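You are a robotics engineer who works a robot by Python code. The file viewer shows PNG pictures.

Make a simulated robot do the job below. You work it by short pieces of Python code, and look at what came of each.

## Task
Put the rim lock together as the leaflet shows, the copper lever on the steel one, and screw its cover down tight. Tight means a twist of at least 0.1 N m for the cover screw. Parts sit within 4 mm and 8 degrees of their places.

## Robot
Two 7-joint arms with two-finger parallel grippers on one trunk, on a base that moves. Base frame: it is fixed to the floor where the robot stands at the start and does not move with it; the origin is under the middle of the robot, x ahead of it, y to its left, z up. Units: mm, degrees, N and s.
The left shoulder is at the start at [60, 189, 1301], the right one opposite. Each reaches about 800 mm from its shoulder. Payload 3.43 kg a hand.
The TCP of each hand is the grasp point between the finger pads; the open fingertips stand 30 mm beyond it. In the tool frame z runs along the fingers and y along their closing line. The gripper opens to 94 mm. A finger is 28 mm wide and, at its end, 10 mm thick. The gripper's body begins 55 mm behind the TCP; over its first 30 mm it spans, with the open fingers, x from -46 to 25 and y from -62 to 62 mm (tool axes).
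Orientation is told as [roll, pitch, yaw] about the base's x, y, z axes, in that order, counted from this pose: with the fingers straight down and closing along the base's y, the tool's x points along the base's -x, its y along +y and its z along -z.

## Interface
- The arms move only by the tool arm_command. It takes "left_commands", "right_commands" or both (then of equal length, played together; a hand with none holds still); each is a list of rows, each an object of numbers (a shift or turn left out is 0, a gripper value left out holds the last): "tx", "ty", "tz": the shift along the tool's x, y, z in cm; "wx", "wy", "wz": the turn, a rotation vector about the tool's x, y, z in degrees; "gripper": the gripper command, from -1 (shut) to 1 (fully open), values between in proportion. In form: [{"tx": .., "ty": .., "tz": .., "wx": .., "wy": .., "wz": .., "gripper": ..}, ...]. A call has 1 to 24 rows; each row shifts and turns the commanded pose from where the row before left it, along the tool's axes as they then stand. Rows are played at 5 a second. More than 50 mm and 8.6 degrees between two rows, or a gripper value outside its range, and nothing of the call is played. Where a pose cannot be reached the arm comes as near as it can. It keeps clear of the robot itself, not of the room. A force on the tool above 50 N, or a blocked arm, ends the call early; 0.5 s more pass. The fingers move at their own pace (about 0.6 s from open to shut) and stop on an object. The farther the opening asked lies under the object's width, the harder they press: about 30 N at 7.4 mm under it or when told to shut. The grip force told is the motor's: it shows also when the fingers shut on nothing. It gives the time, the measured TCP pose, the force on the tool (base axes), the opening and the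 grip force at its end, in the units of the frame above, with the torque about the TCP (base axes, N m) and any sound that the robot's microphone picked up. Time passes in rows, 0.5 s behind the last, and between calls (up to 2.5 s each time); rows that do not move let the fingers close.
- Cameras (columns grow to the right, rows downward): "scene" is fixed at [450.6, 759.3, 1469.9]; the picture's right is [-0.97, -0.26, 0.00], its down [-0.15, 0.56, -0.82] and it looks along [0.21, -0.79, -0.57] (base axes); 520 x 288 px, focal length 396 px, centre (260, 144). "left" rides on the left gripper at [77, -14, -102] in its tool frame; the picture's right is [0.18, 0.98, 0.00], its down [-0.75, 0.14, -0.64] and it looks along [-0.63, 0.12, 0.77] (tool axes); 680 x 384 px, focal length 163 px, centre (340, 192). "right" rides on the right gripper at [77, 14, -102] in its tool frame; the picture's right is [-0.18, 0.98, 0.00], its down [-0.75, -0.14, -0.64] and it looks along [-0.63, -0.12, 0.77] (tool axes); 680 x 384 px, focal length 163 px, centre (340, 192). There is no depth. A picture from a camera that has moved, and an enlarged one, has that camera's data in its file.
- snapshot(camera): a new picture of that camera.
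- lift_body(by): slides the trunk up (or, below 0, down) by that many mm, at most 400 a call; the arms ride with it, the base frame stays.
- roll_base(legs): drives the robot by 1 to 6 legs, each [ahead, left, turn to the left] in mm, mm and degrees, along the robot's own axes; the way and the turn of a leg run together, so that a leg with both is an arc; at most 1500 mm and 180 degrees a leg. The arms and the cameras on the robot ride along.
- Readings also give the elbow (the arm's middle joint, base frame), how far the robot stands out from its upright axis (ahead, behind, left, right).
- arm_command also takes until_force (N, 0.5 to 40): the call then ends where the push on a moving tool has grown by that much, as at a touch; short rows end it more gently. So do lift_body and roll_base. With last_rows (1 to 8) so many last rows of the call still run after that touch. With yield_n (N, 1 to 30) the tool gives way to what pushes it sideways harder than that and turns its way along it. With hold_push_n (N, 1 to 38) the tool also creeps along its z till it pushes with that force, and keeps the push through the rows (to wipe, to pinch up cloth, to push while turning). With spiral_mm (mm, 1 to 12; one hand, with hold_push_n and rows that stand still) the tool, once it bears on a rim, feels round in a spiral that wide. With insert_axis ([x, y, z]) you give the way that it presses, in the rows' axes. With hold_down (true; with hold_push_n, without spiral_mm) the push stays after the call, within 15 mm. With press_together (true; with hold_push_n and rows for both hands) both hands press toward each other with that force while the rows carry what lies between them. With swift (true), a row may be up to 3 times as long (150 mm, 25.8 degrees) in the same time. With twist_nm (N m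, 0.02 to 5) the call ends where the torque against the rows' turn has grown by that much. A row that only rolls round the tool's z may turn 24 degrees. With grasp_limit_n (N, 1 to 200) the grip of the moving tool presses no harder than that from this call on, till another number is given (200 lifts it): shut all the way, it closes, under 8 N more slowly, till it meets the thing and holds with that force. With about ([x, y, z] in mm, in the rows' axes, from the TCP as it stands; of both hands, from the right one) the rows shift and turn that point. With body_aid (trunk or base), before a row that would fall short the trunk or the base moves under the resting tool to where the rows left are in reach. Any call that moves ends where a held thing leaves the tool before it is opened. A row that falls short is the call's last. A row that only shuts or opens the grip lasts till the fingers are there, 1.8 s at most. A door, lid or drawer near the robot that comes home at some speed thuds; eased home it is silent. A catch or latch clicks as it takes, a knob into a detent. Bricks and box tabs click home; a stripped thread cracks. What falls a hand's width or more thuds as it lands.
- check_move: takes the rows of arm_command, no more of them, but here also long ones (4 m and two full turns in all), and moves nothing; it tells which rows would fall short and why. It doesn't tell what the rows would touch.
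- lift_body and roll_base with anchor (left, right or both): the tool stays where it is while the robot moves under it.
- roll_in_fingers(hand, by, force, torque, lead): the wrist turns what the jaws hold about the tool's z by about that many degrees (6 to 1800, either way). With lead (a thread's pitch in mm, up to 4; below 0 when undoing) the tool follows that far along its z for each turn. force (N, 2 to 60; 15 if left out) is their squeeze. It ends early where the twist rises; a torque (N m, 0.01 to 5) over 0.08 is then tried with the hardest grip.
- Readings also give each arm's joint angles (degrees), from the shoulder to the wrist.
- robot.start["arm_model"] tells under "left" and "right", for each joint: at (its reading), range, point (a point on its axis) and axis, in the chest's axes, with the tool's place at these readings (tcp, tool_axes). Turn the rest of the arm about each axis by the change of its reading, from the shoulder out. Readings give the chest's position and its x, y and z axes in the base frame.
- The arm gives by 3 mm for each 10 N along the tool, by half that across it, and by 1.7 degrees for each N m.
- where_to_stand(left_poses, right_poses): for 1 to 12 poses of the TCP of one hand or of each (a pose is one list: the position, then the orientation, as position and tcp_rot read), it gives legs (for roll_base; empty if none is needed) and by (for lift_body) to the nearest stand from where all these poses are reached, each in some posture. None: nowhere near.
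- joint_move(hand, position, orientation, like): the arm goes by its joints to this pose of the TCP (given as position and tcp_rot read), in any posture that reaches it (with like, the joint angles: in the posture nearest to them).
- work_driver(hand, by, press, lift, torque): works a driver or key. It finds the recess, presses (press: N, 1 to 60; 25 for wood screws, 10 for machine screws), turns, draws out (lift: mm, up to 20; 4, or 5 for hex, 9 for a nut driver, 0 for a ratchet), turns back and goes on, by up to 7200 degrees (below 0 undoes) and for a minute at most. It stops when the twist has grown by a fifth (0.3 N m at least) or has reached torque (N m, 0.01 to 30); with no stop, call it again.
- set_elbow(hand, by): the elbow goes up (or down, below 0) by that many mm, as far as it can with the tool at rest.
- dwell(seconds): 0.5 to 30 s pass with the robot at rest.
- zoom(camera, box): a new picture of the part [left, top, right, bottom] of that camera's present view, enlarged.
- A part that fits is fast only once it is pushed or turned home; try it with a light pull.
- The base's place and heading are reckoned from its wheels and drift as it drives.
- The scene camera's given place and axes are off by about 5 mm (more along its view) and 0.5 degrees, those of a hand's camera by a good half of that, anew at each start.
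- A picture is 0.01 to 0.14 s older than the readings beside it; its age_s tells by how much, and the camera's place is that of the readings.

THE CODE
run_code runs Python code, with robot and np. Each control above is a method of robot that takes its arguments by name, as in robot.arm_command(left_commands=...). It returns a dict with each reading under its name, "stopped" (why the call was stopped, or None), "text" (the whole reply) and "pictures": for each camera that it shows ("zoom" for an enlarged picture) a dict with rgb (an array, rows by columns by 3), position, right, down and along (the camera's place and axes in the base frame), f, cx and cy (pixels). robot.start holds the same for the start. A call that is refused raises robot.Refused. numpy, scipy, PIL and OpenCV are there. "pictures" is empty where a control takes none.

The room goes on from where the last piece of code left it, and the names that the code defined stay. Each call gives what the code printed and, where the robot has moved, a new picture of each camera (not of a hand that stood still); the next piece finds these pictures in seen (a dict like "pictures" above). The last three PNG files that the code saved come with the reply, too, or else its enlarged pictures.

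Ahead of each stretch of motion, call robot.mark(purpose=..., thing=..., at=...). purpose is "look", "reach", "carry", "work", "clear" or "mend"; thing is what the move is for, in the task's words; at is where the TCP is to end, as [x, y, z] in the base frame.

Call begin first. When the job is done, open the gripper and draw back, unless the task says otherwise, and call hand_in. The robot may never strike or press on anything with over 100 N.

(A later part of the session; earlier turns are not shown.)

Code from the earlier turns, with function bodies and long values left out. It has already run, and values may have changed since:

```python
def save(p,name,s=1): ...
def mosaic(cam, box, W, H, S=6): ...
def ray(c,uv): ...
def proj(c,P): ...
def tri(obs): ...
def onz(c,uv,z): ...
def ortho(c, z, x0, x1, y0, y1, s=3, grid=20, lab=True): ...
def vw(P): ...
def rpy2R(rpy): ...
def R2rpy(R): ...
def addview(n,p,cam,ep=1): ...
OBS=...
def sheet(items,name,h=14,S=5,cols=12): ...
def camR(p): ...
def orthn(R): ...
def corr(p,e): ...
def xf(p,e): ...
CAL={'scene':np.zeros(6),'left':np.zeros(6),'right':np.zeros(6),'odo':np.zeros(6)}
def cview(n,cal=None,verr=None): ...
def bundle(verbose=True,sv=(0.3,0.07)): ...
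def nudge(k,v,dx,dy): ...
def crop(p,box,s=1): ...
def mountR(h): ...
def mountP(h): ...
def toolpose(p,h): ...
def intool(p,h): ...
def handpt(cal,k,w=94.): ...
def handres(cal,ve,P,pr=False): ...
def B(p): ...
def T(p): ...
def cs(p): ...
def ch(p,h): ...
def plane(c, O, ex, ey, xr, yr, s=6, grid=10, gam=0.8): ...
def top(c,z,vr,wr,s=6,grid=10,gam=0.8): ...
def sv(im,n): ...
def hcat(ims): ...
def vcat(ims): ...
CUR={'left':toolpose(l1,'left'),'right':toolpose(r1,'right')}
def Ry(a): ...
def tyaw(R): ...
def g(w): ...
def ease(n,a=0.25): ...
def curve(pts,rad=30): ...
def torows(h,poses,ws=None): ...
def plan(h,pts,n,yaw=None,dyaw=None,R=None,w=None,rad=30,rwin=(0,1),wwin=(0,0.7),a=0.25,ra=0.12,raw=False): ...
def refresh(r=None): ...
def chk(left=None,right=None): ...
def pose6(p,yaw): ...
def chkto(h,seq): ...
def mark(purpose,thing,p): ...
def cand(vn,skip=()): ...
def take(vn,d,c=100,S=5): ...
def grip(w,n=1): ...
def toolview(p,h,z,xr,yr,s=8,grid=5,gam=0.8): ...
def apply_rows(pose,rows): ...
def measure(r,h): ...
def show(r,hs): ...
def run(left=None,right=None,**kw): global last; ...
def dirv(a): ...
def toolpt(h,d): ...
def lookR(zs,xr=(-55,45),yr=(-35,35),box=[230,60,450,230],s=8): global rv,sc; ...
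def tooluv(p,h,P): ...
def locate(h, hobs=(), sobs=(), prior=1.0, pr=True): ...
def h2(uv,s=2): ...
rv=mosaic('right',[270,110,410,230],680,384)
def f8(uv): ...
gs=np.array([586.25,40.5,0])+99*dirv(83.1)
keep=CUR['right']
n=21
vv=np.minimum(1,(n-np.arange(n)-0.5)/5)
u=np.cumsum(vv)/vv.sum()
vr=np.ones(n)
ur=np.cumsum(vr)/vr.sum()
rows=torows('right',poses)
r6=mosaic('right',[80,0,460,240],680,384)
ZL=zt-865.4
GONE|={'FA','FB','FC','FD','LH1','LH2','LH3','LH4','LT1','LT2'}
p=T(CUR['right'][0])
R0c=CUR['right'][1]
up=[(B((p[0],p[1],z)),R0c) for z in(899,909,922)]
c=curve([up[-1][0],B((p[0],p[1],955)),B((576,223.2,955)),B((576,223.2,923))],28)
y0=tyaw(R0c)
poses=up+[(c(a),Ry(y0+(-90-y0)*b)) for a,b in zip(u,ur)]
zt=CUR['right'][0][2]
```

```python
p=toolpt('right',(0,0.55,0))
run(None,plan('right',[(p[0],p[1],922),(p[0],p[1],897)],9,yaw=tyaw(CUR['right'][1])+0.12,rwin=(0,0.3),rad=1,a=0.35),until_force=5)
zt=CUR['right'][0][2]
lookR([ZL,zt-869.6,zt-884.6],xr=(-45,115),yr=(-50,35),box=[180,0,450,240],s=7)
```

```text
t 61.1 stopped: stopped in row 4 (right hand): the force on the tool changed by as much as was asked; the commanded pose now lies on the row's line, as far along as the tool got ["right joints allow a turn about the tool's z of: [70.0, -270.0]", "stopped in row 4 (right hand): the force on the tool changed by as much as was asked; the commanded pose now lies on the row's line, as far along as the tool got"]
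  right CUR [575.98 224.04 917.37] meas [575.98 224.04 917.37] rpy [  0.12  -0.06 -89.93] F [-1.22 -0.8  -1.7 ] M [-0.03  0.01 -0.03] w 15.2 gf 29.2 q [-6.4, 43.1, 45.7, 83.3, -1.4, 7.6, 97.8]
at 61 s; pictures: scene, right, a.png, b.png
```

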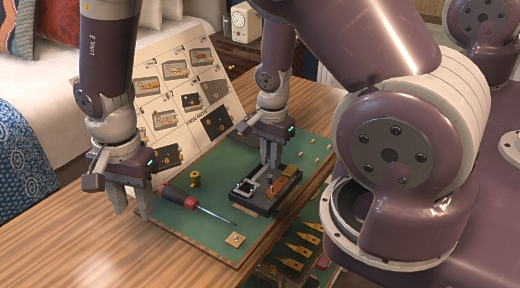

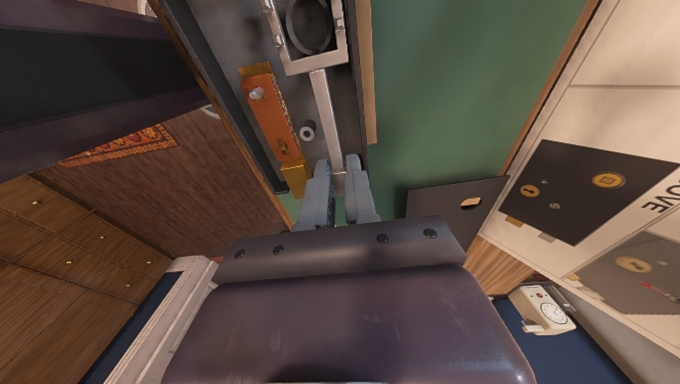

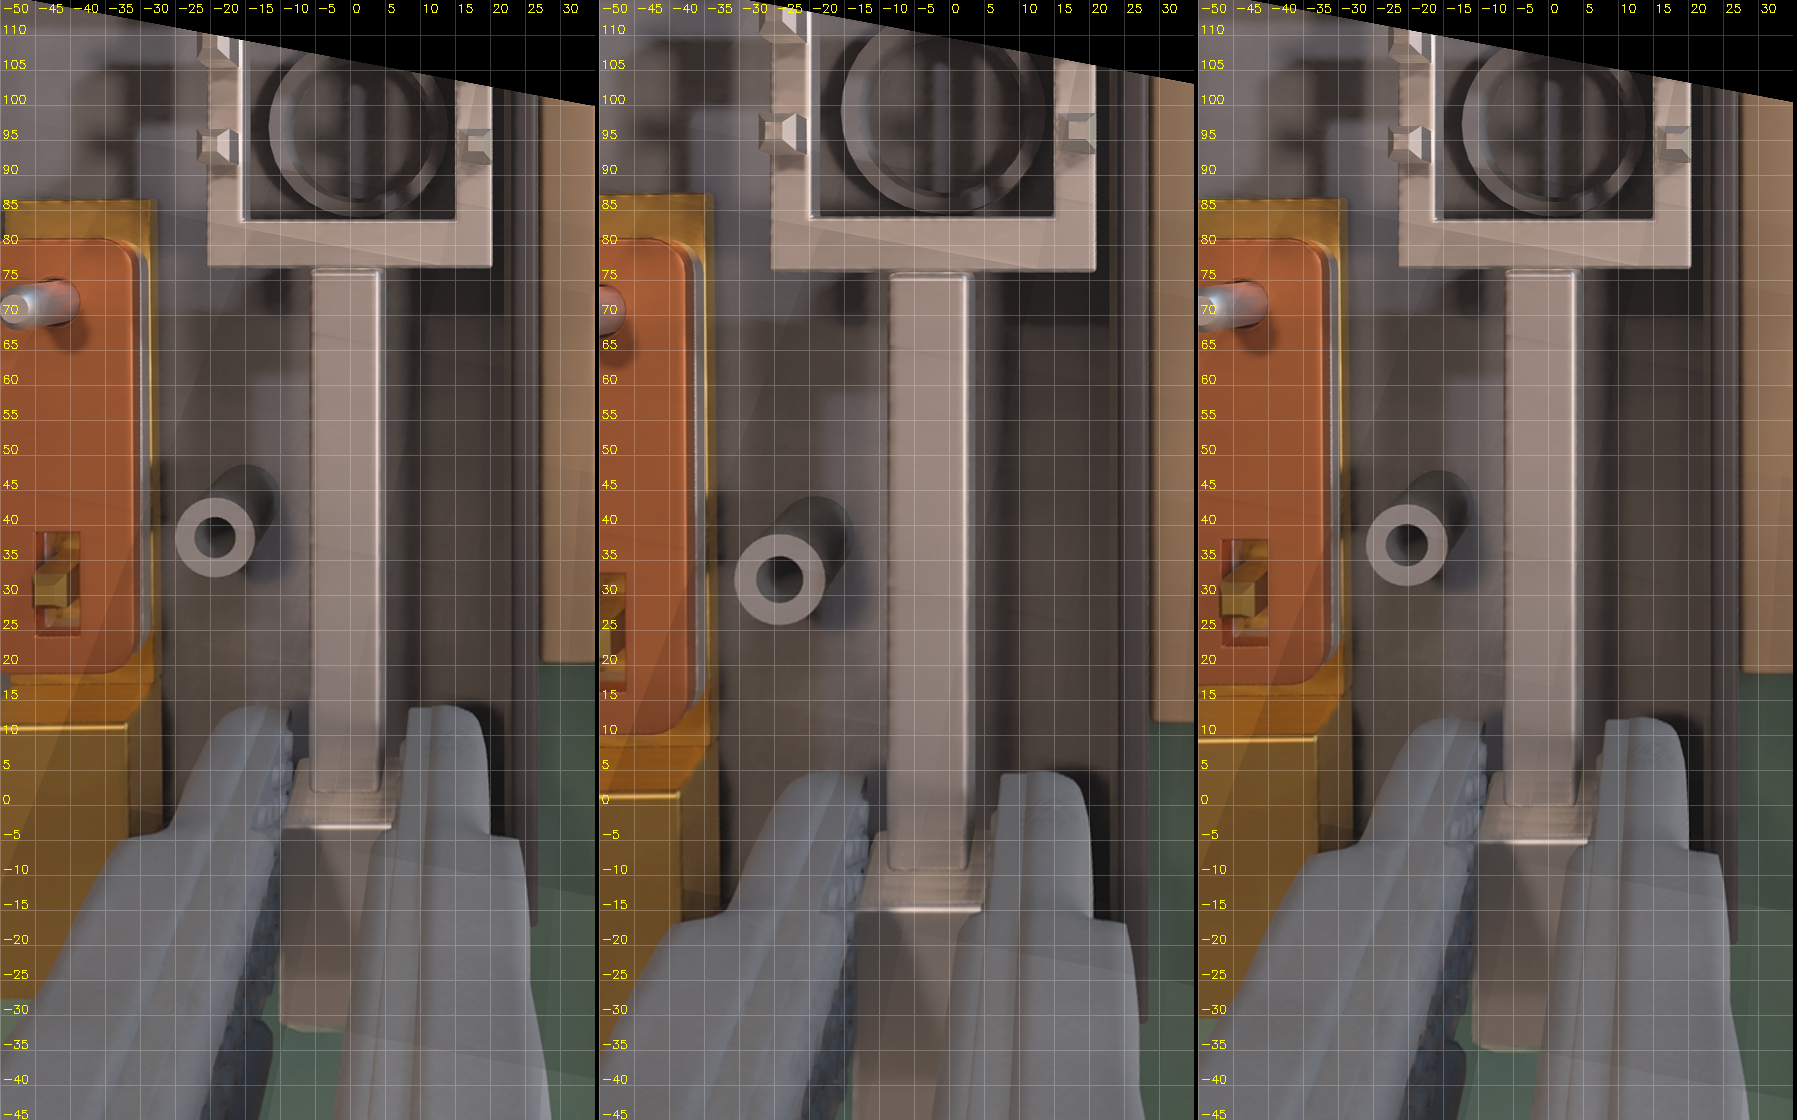

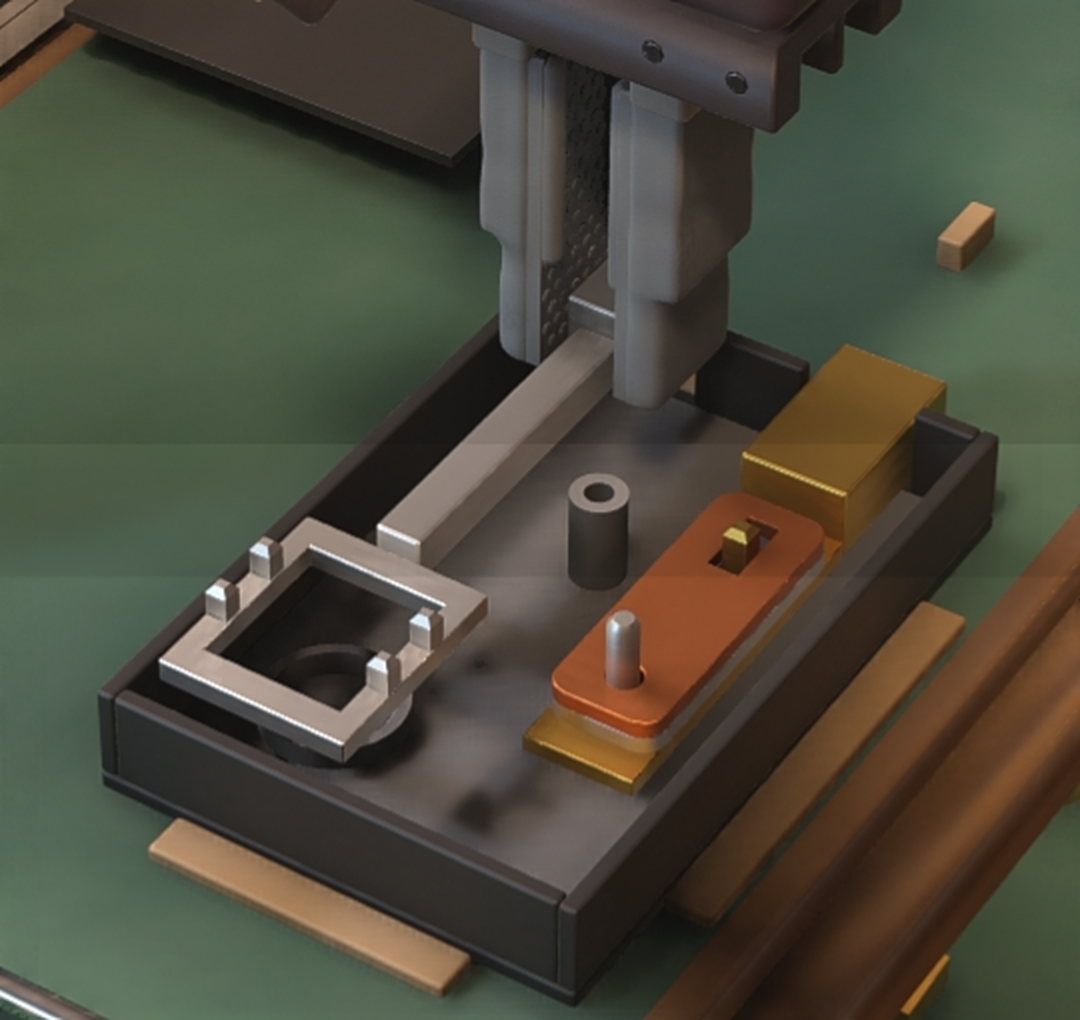

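```python
p=toolpt('right',(0,-0.65,0))
run(None,plan('right',[(p[0],p[1],p[2]-0.1),(p[0],p[1],896.5)],8,rad=0.5,a=0.4),until_force=7)
zt=CUR['right'][0][2]
lookR([ZL,zt-869.6,zt-884.6],xr=(-45,115),yr=(-50,35),box=[180,0,450,240],s=7)
```

```text
t 62.3 stopped: stopped in row 4 (right hand): the force on the tool changed by as much as was asked; the commanded pose now lies on the row's line, as far along as the tool got ["right joints allow a turn about the tool's z of: [70.0, -270.0]", "stopped in row 4 (right hand): the force on the tool changed by as much as was asked; the commanded pose now lies on the row's line, as far along as the tool got"]
  right CUR [576.61 223.95 917.57] meas [576.61 223.95 917.57] rpy [  0.22  -0.14 -90.  ] F [-0.02  0.73 -0.4 ] M [-0.07 -0.    0.01] w 15.2 gf 30.2 q [-6.3, 43.2, 45.6, 83.1, -1.8, 7.7, 98.1]
at 62 s; pictures: scene, a.png, b.png
```

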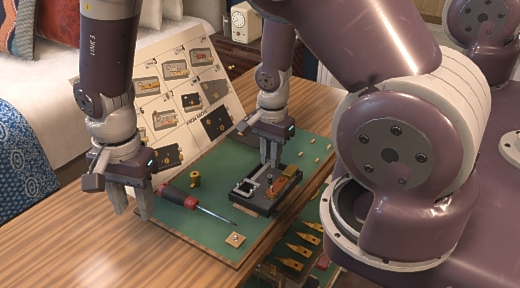

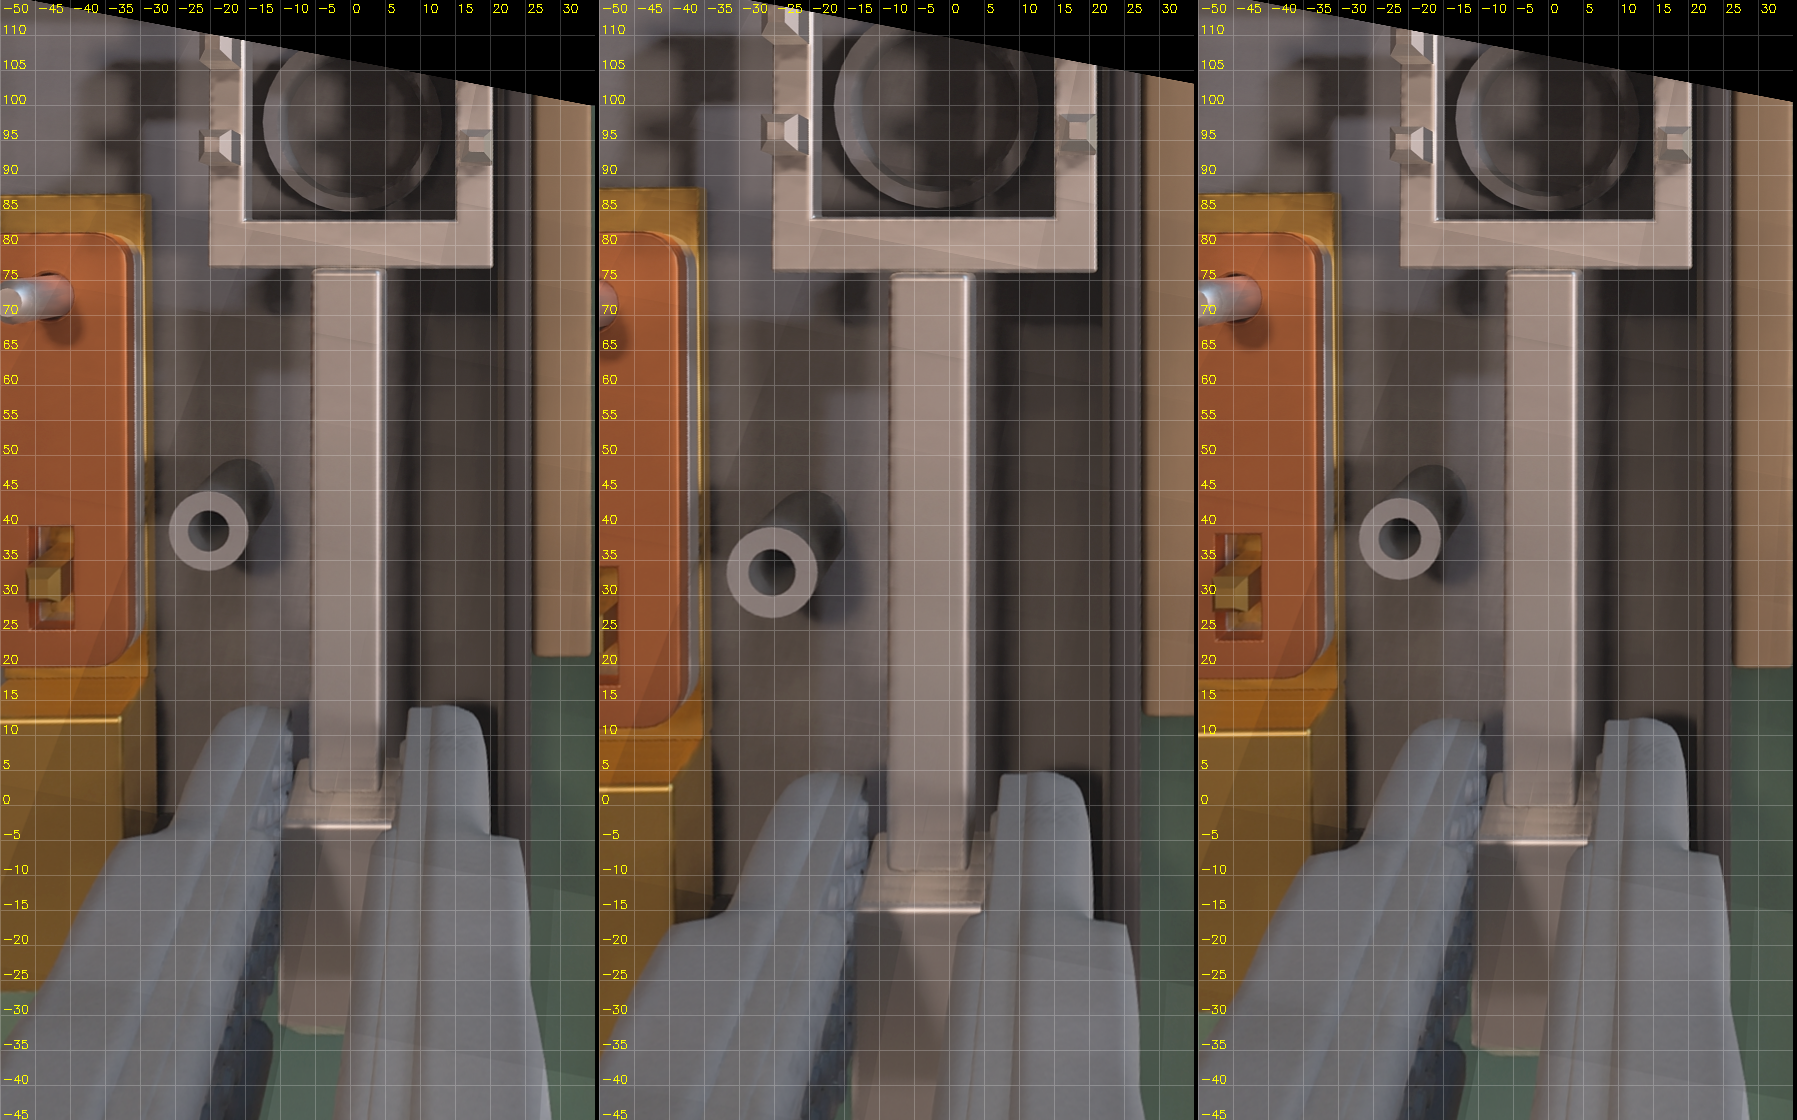

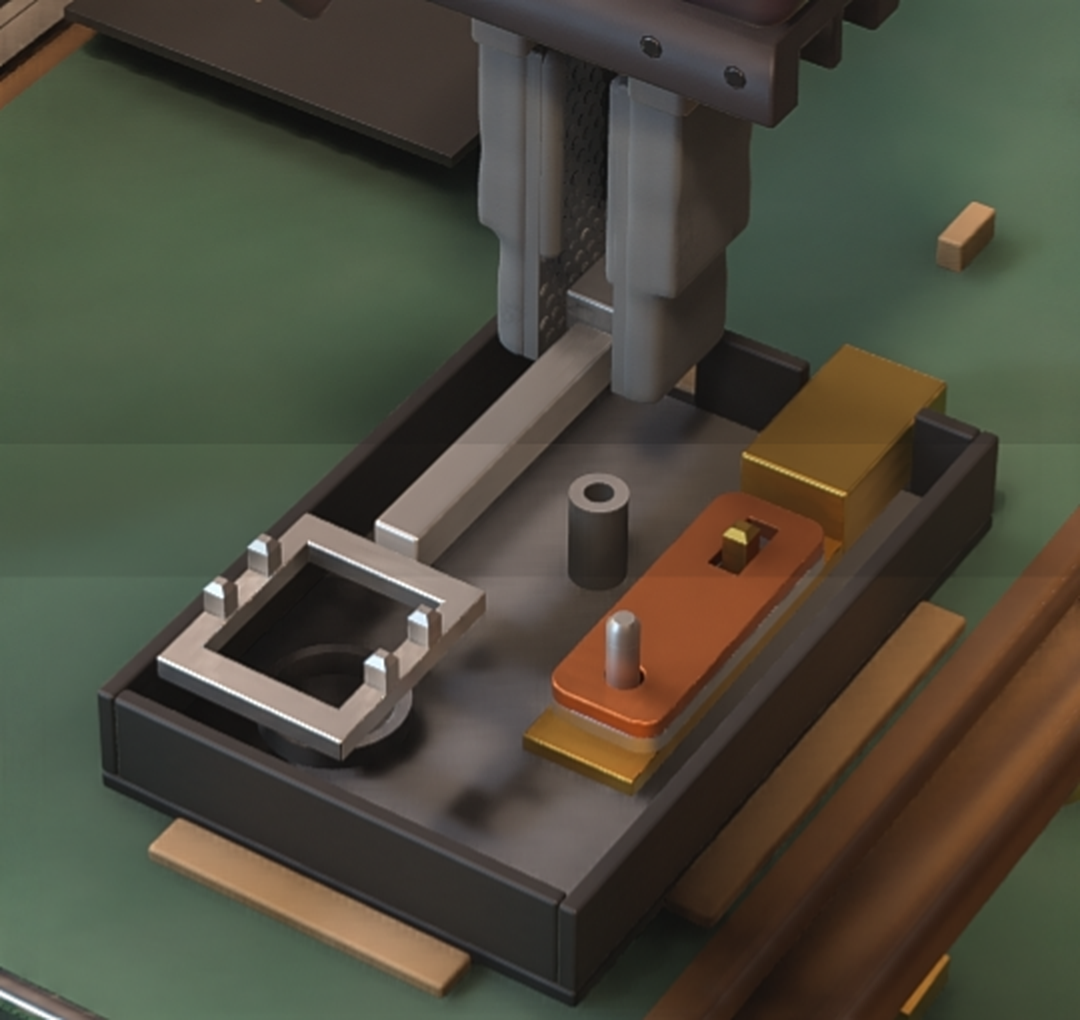

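```python
run(None,[{'tz':-0.07,'ty':-0.06,'tx':0.03},{'ty':-0.11,'tx':0.06}])
zt=CUR['right'][0][2]
lookR([ZL,zt-869.6,zt-884.6],xr=(20,115),yr=(-35,35),box=[180,0,450,240],s=8)
```

```text
t 63.0 stopped: None ["right joints allow a turn about the tool's z of: [70.0, -270.0]"]
  right CUR [574.82 224.96 918.2 ] meas [574.61 225.21 918.06] rpy [  0.22  -0.13 -89.97] F [ 0.1  -1.33 -2.3 ] M [-0.08  0.02  0.03] w 15.2 gf 30.3 q [-6.7, 42.9, 45.9, 83.5, -1.9, 7.3, 98.5]
at 63 s; pictures: scene, right, a.png, b.png
```

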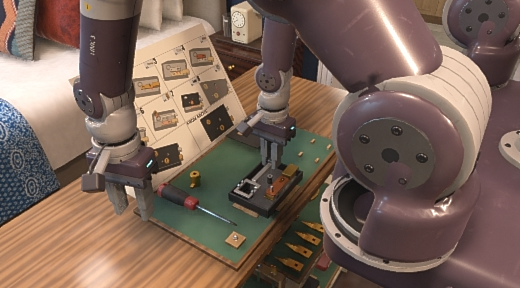

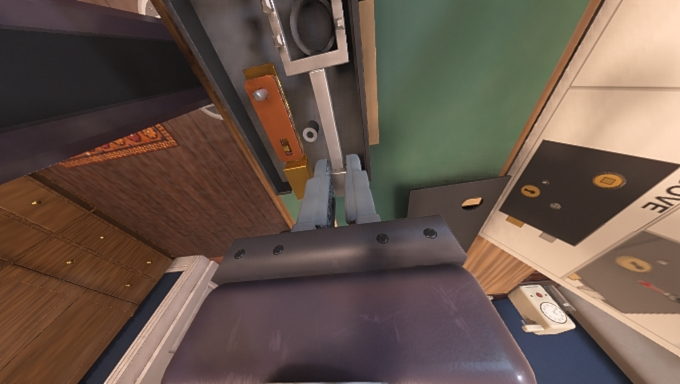

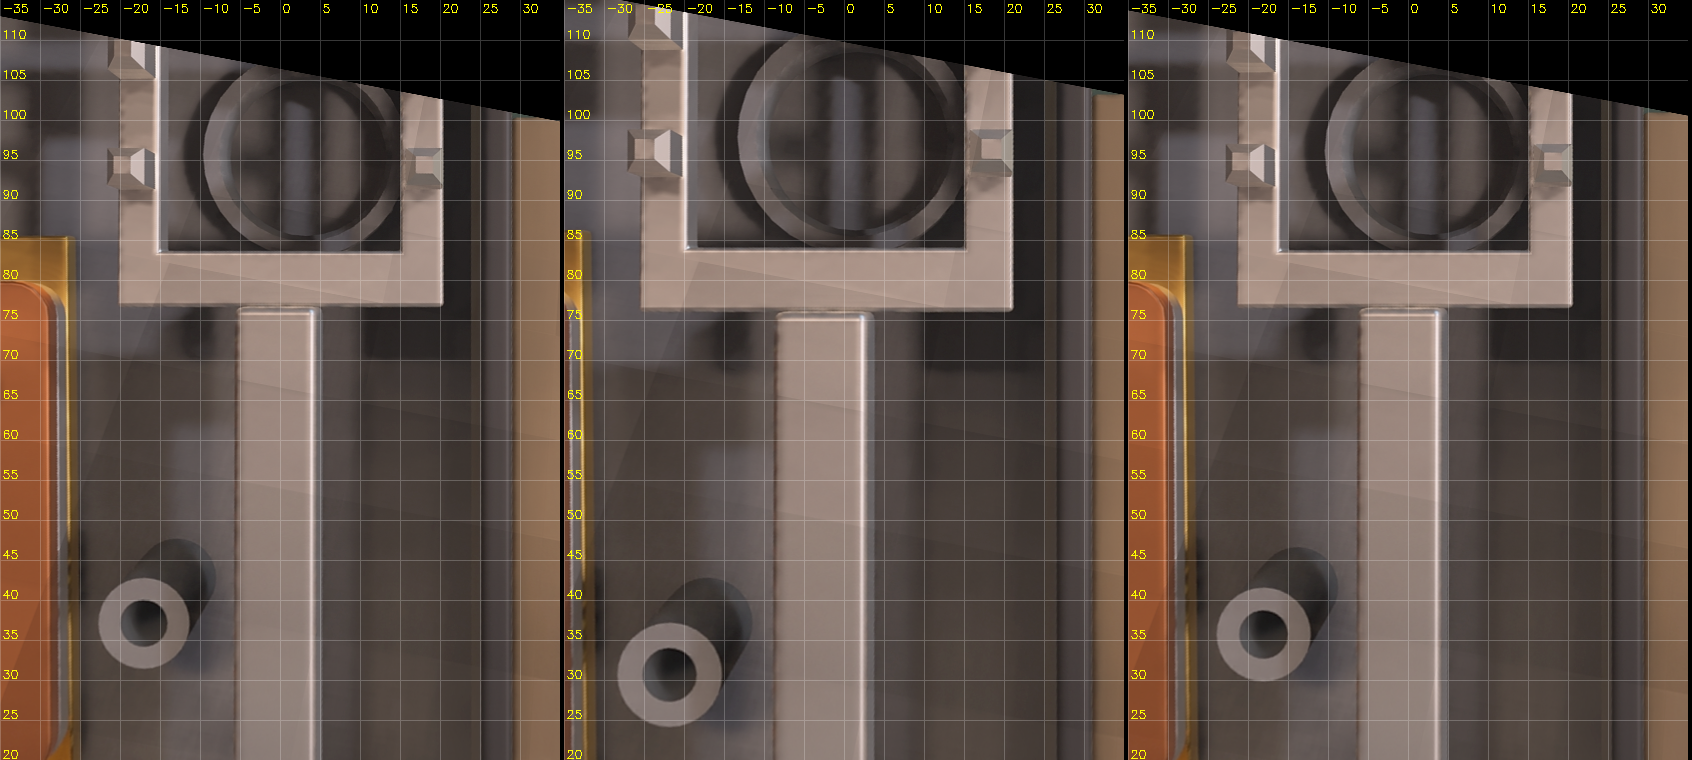

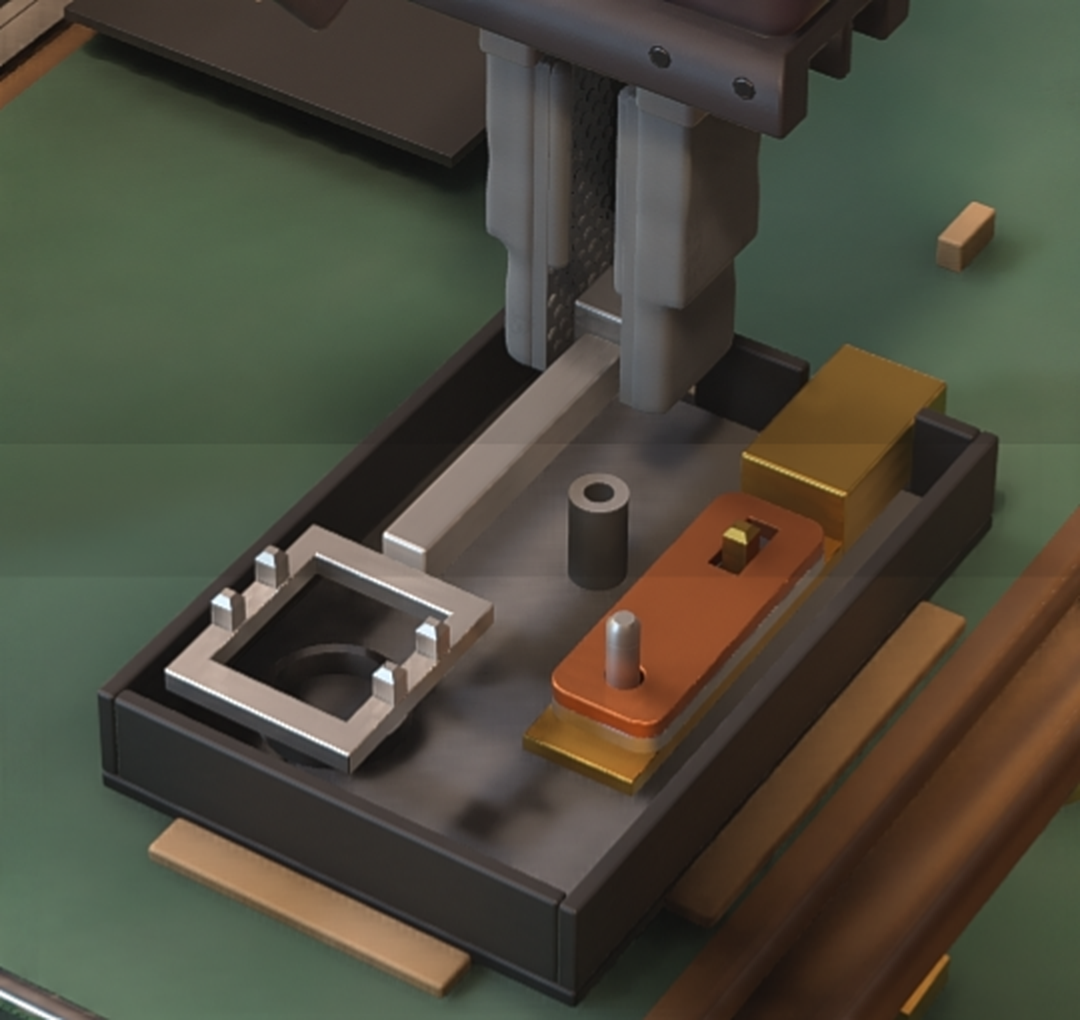

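```python
rows=[{'ty':0.11,'tx':-0.13},{'tz':0.1},{'tz':0.2},{'tz':0.35},{'tz':0.4},{'tz':0.35},{'tz':0.25},{'tz':0.2},{'tz':0.2},{'tz':0.2}]
run(None,rows,until_force=9)
zt=CUR['right'][0][2]
lookR([ZL,zt-869.6,zt-884.6],xr=(20,115),yr=(-35,35),box=[180,0,450,240],s=8)
```

```text
t 64.5 stopped: stopped in row 5 (right hand): the force on the tool changed by as much as was asked; the commanded pose now lies on the row's line, as far along as the tool got ["right joints allow a turn about the tool's z of: [70.0, -270.0]", "stopped in row 5 (right hand): the force on the tool changed by as much as was asked; the commanded pose now lies on the row's line, as far along as the tool got"]
  right CUR [575.52 222.85 917.72] meas [575.52 222.85 917.72] rpy [  0.22  -0.07 -89.89] F [ 0.82  0.05 -1.3 ] M [-0.07  0.01  0.01] w 15.2 gf 30.2 q [-6.3, 43.1, 45.9, 83.4, -1.6, 7.3, 97.8]
at 64 s; pictures: scene, a.png, b.png
```

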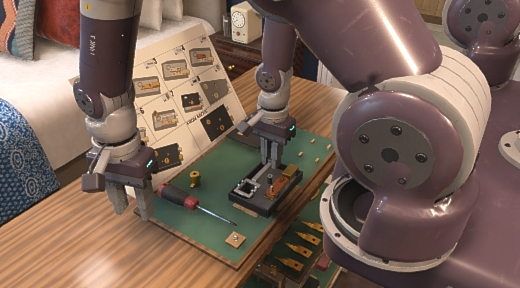

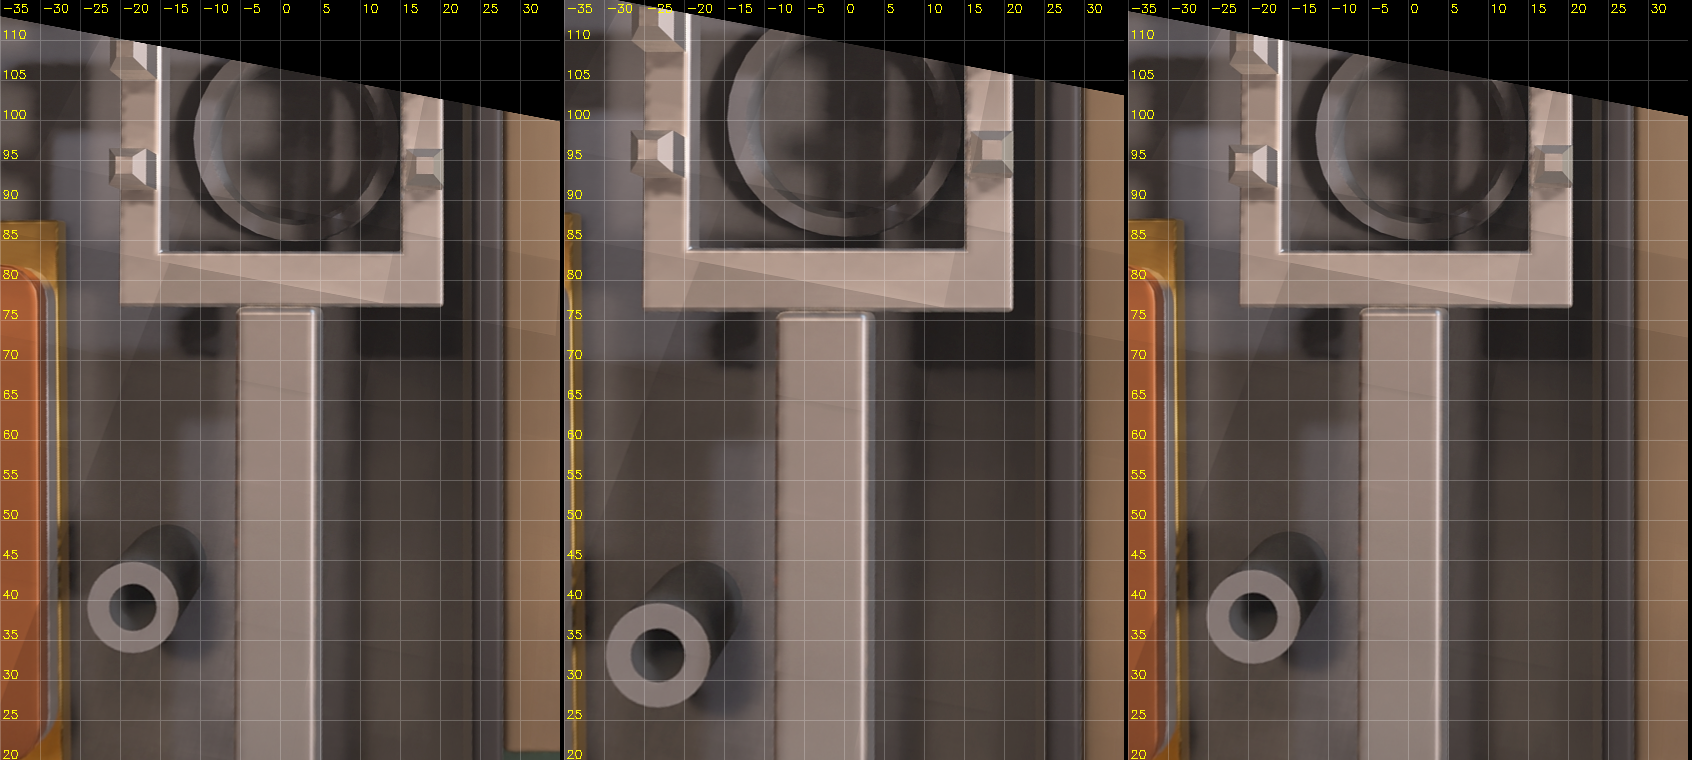

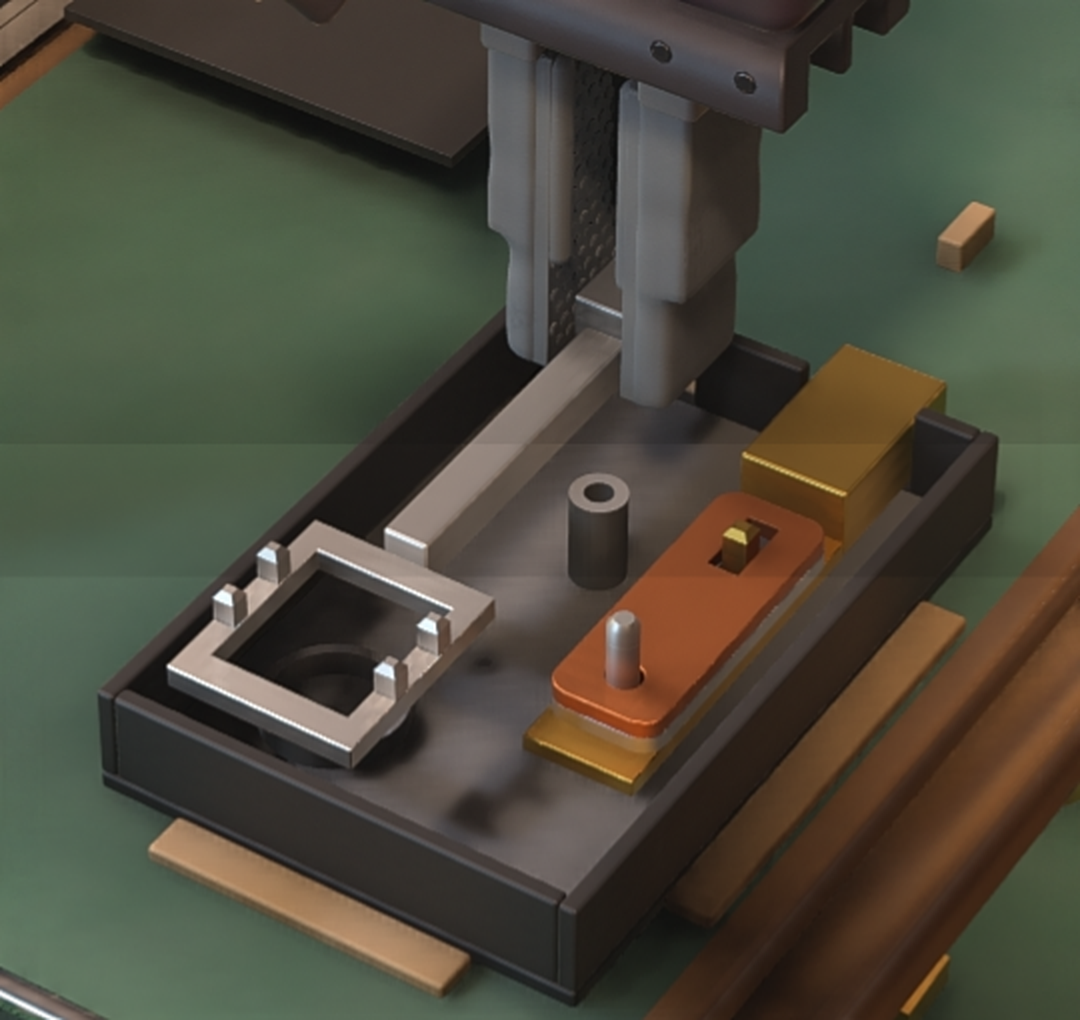

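```python
c=cview('r5')
sv(vcat([top(c,884.5,(535,612),(190,345),10,5,0.5),top(c,869.6,(535,612),(190,345),10,5,0.5)]),'a.png')
so=[(sc,handpt(CAL,k),h2(uv)) for k,uv in {'s-b':(661,51),'s-a':(745,82)}.items()]
bossnow=B((556.4,261.0,884.9))
p_,R_=locate('right',[(bossnow,(37.9,-19.3,zt-884.6))],so)
sv(hcat([toolview(rv,'right',z,(-45,45),(-60,45),8,5,0.5) for z in (18.45,zt-884.5)]),'b.png')
print(T(onz(cview('mat'),OBS['boss']['mat'],884.9)),T(onz(cs(sc),h2((599,492)),884.9)))
```

```text
located [575.41 222.9  917.47] [  0.25  -0.05 -89.9 ] res [ 0.2 -0.4 -0.6  0.2 -0.6  0.2]
[557.84 261.04 884.9 ] [556.34 260.95 884.9 ]
at 64 s; pictures: a.png, b.png
```

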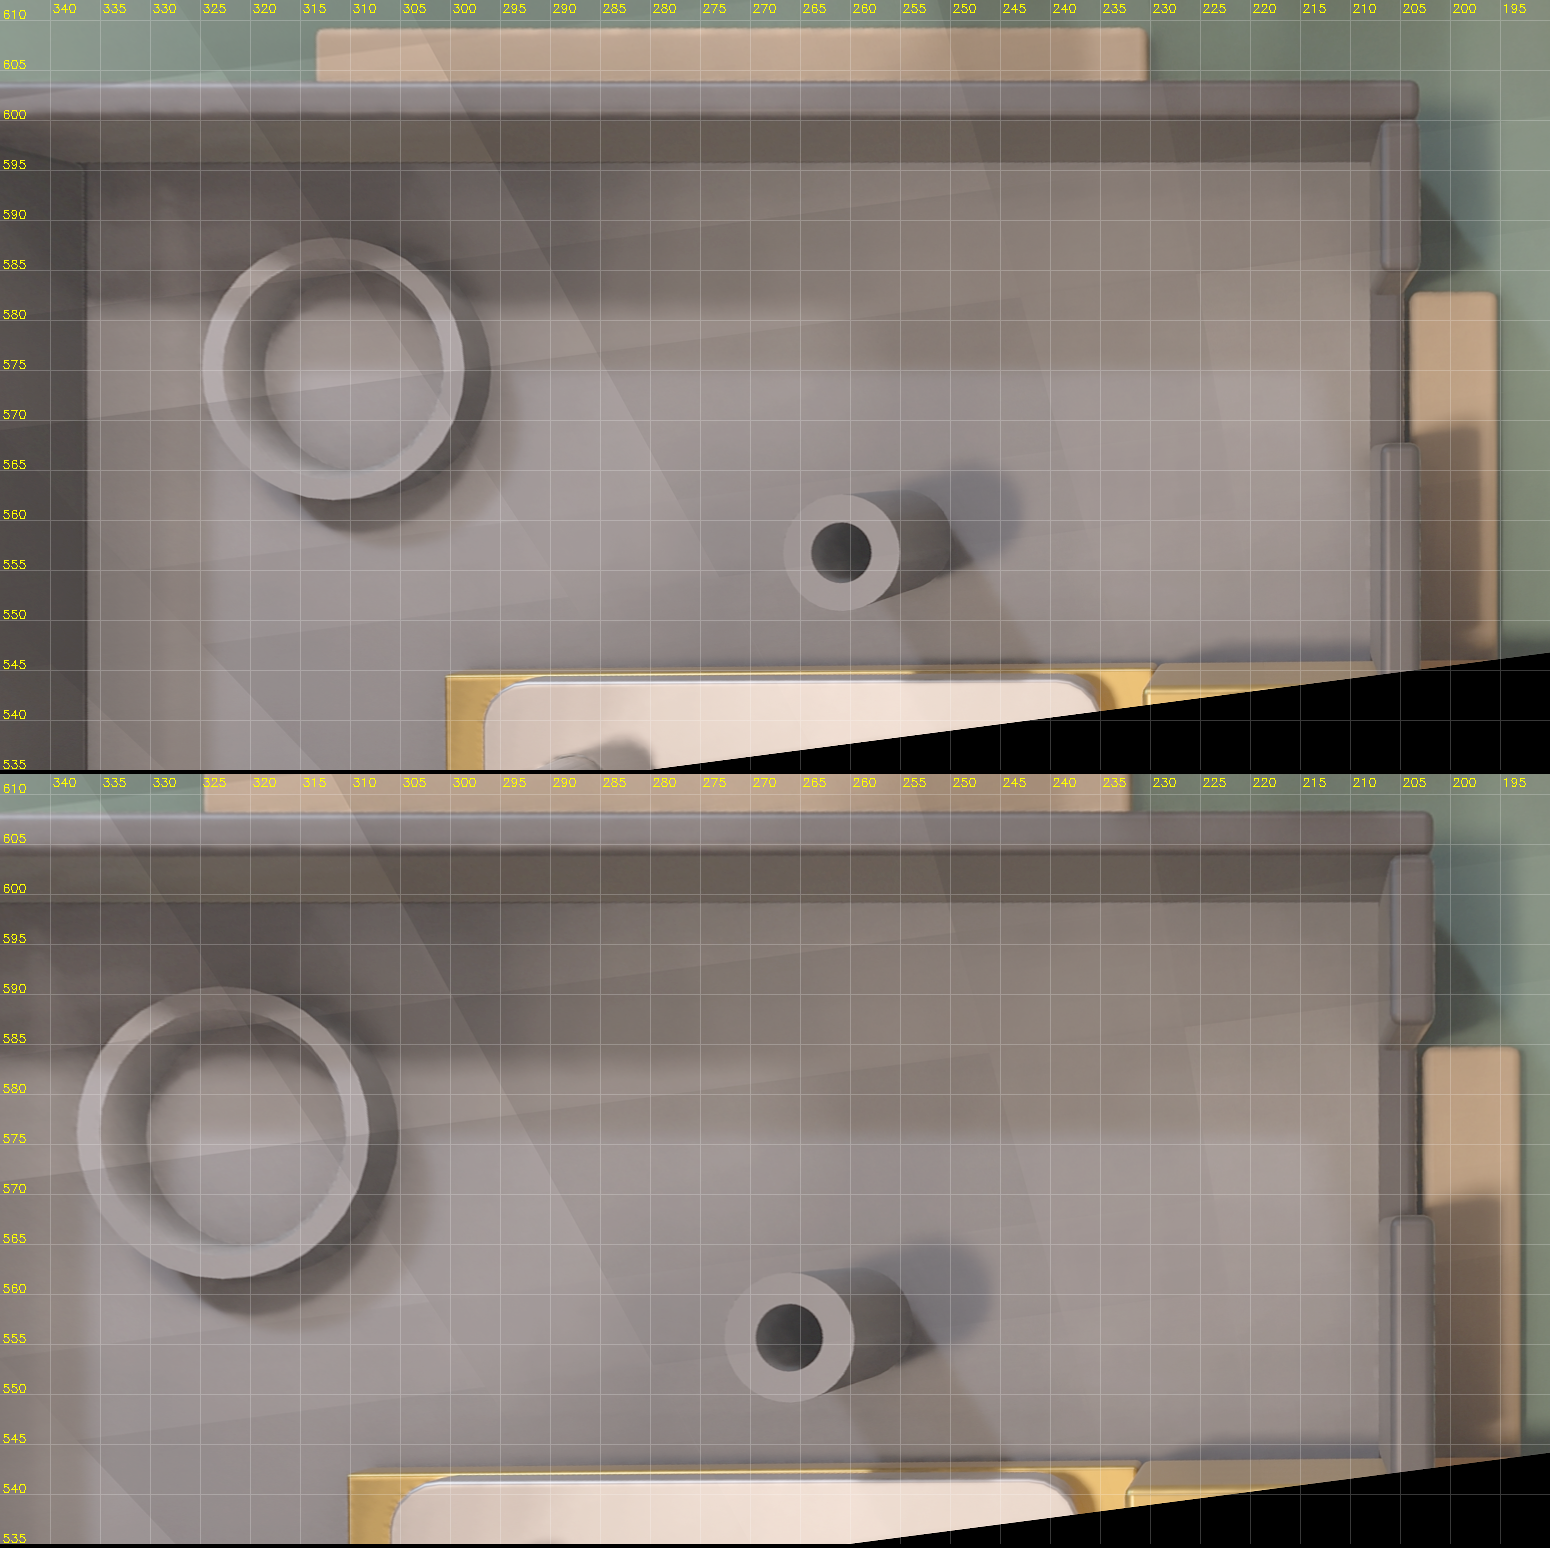

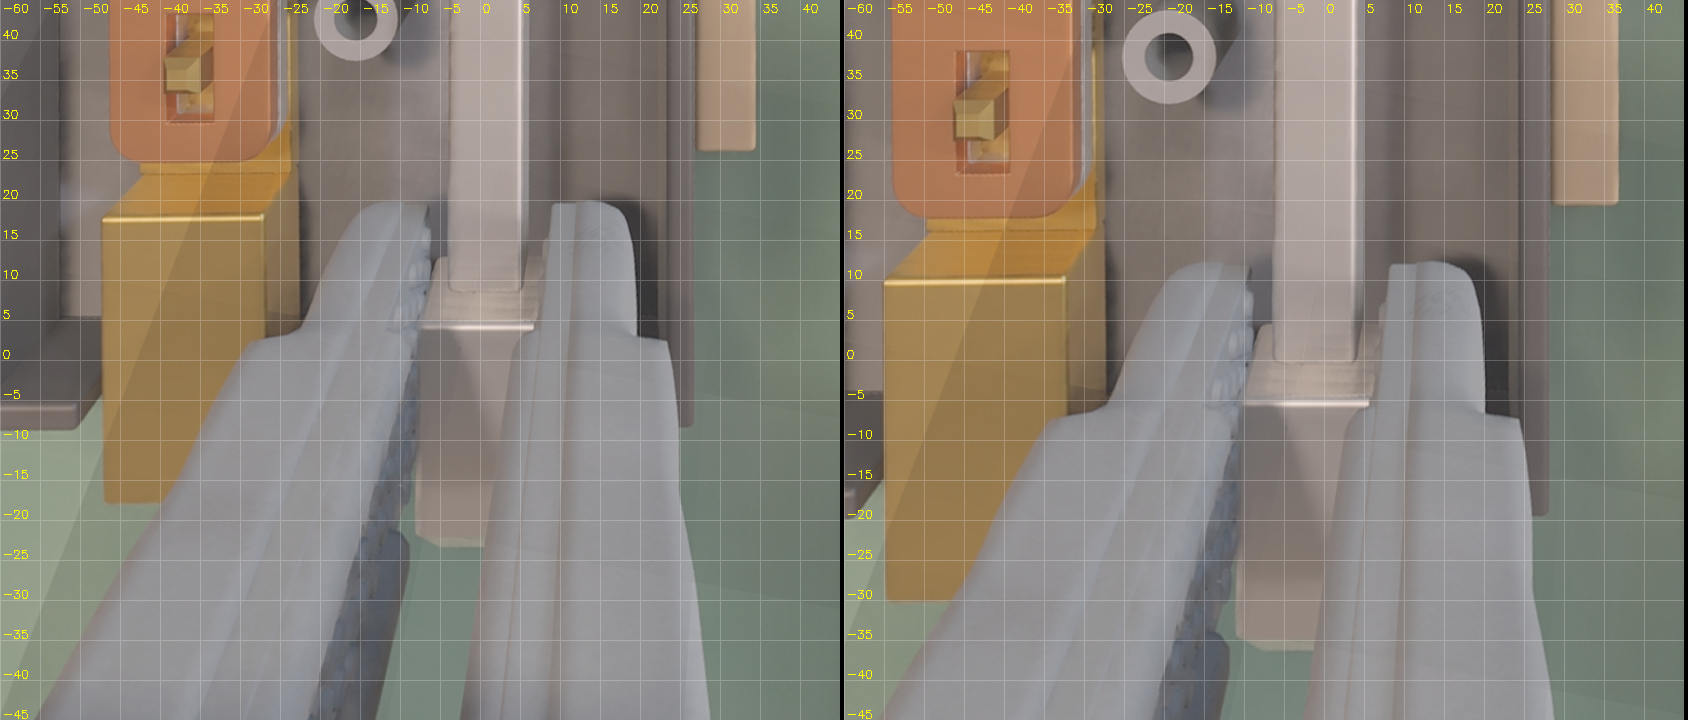

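```python
rows=[{'ty':0.075,'tx':0.06,'wz':-0.55,'tz':-0.03},{'tz':0.02},{'tz':0.08},{'tz':0.12},{'tz':0.15},{'tz':0.25},{'tz':0.35},{'tz':0.35},{'tz':0.25},{'tz':0.2},{'tz':0.2},{'tz':0.2}]
run(None,rows,until_force=8)
zt=CUR['right'][0][2]
lookR([ZL+1.3,zt-869.6,zt-884.6],xr=(-30,115),yr=(-35,35),box=[180,0,450,240],s=8)
```

```text
t 67.1 stopped: None ["right joints allow a turn about the tool's z of: [70.0, -360.0]"]
  right CUR [575.99 223.77 896.78] meas [575.13 224.57 897.85] rpy [  0.14   0.2  -89.57] F [ 0.2  -0.98  1.4 ] M [ 0.23  0.04 -0.07] w 15.3 gf 30.4 q [-6.3, 47.1, 45.6, 80.6, 0.8, 6.4, 95.0]
at 67 s; pictures: scene, right, a.png, b.png
```

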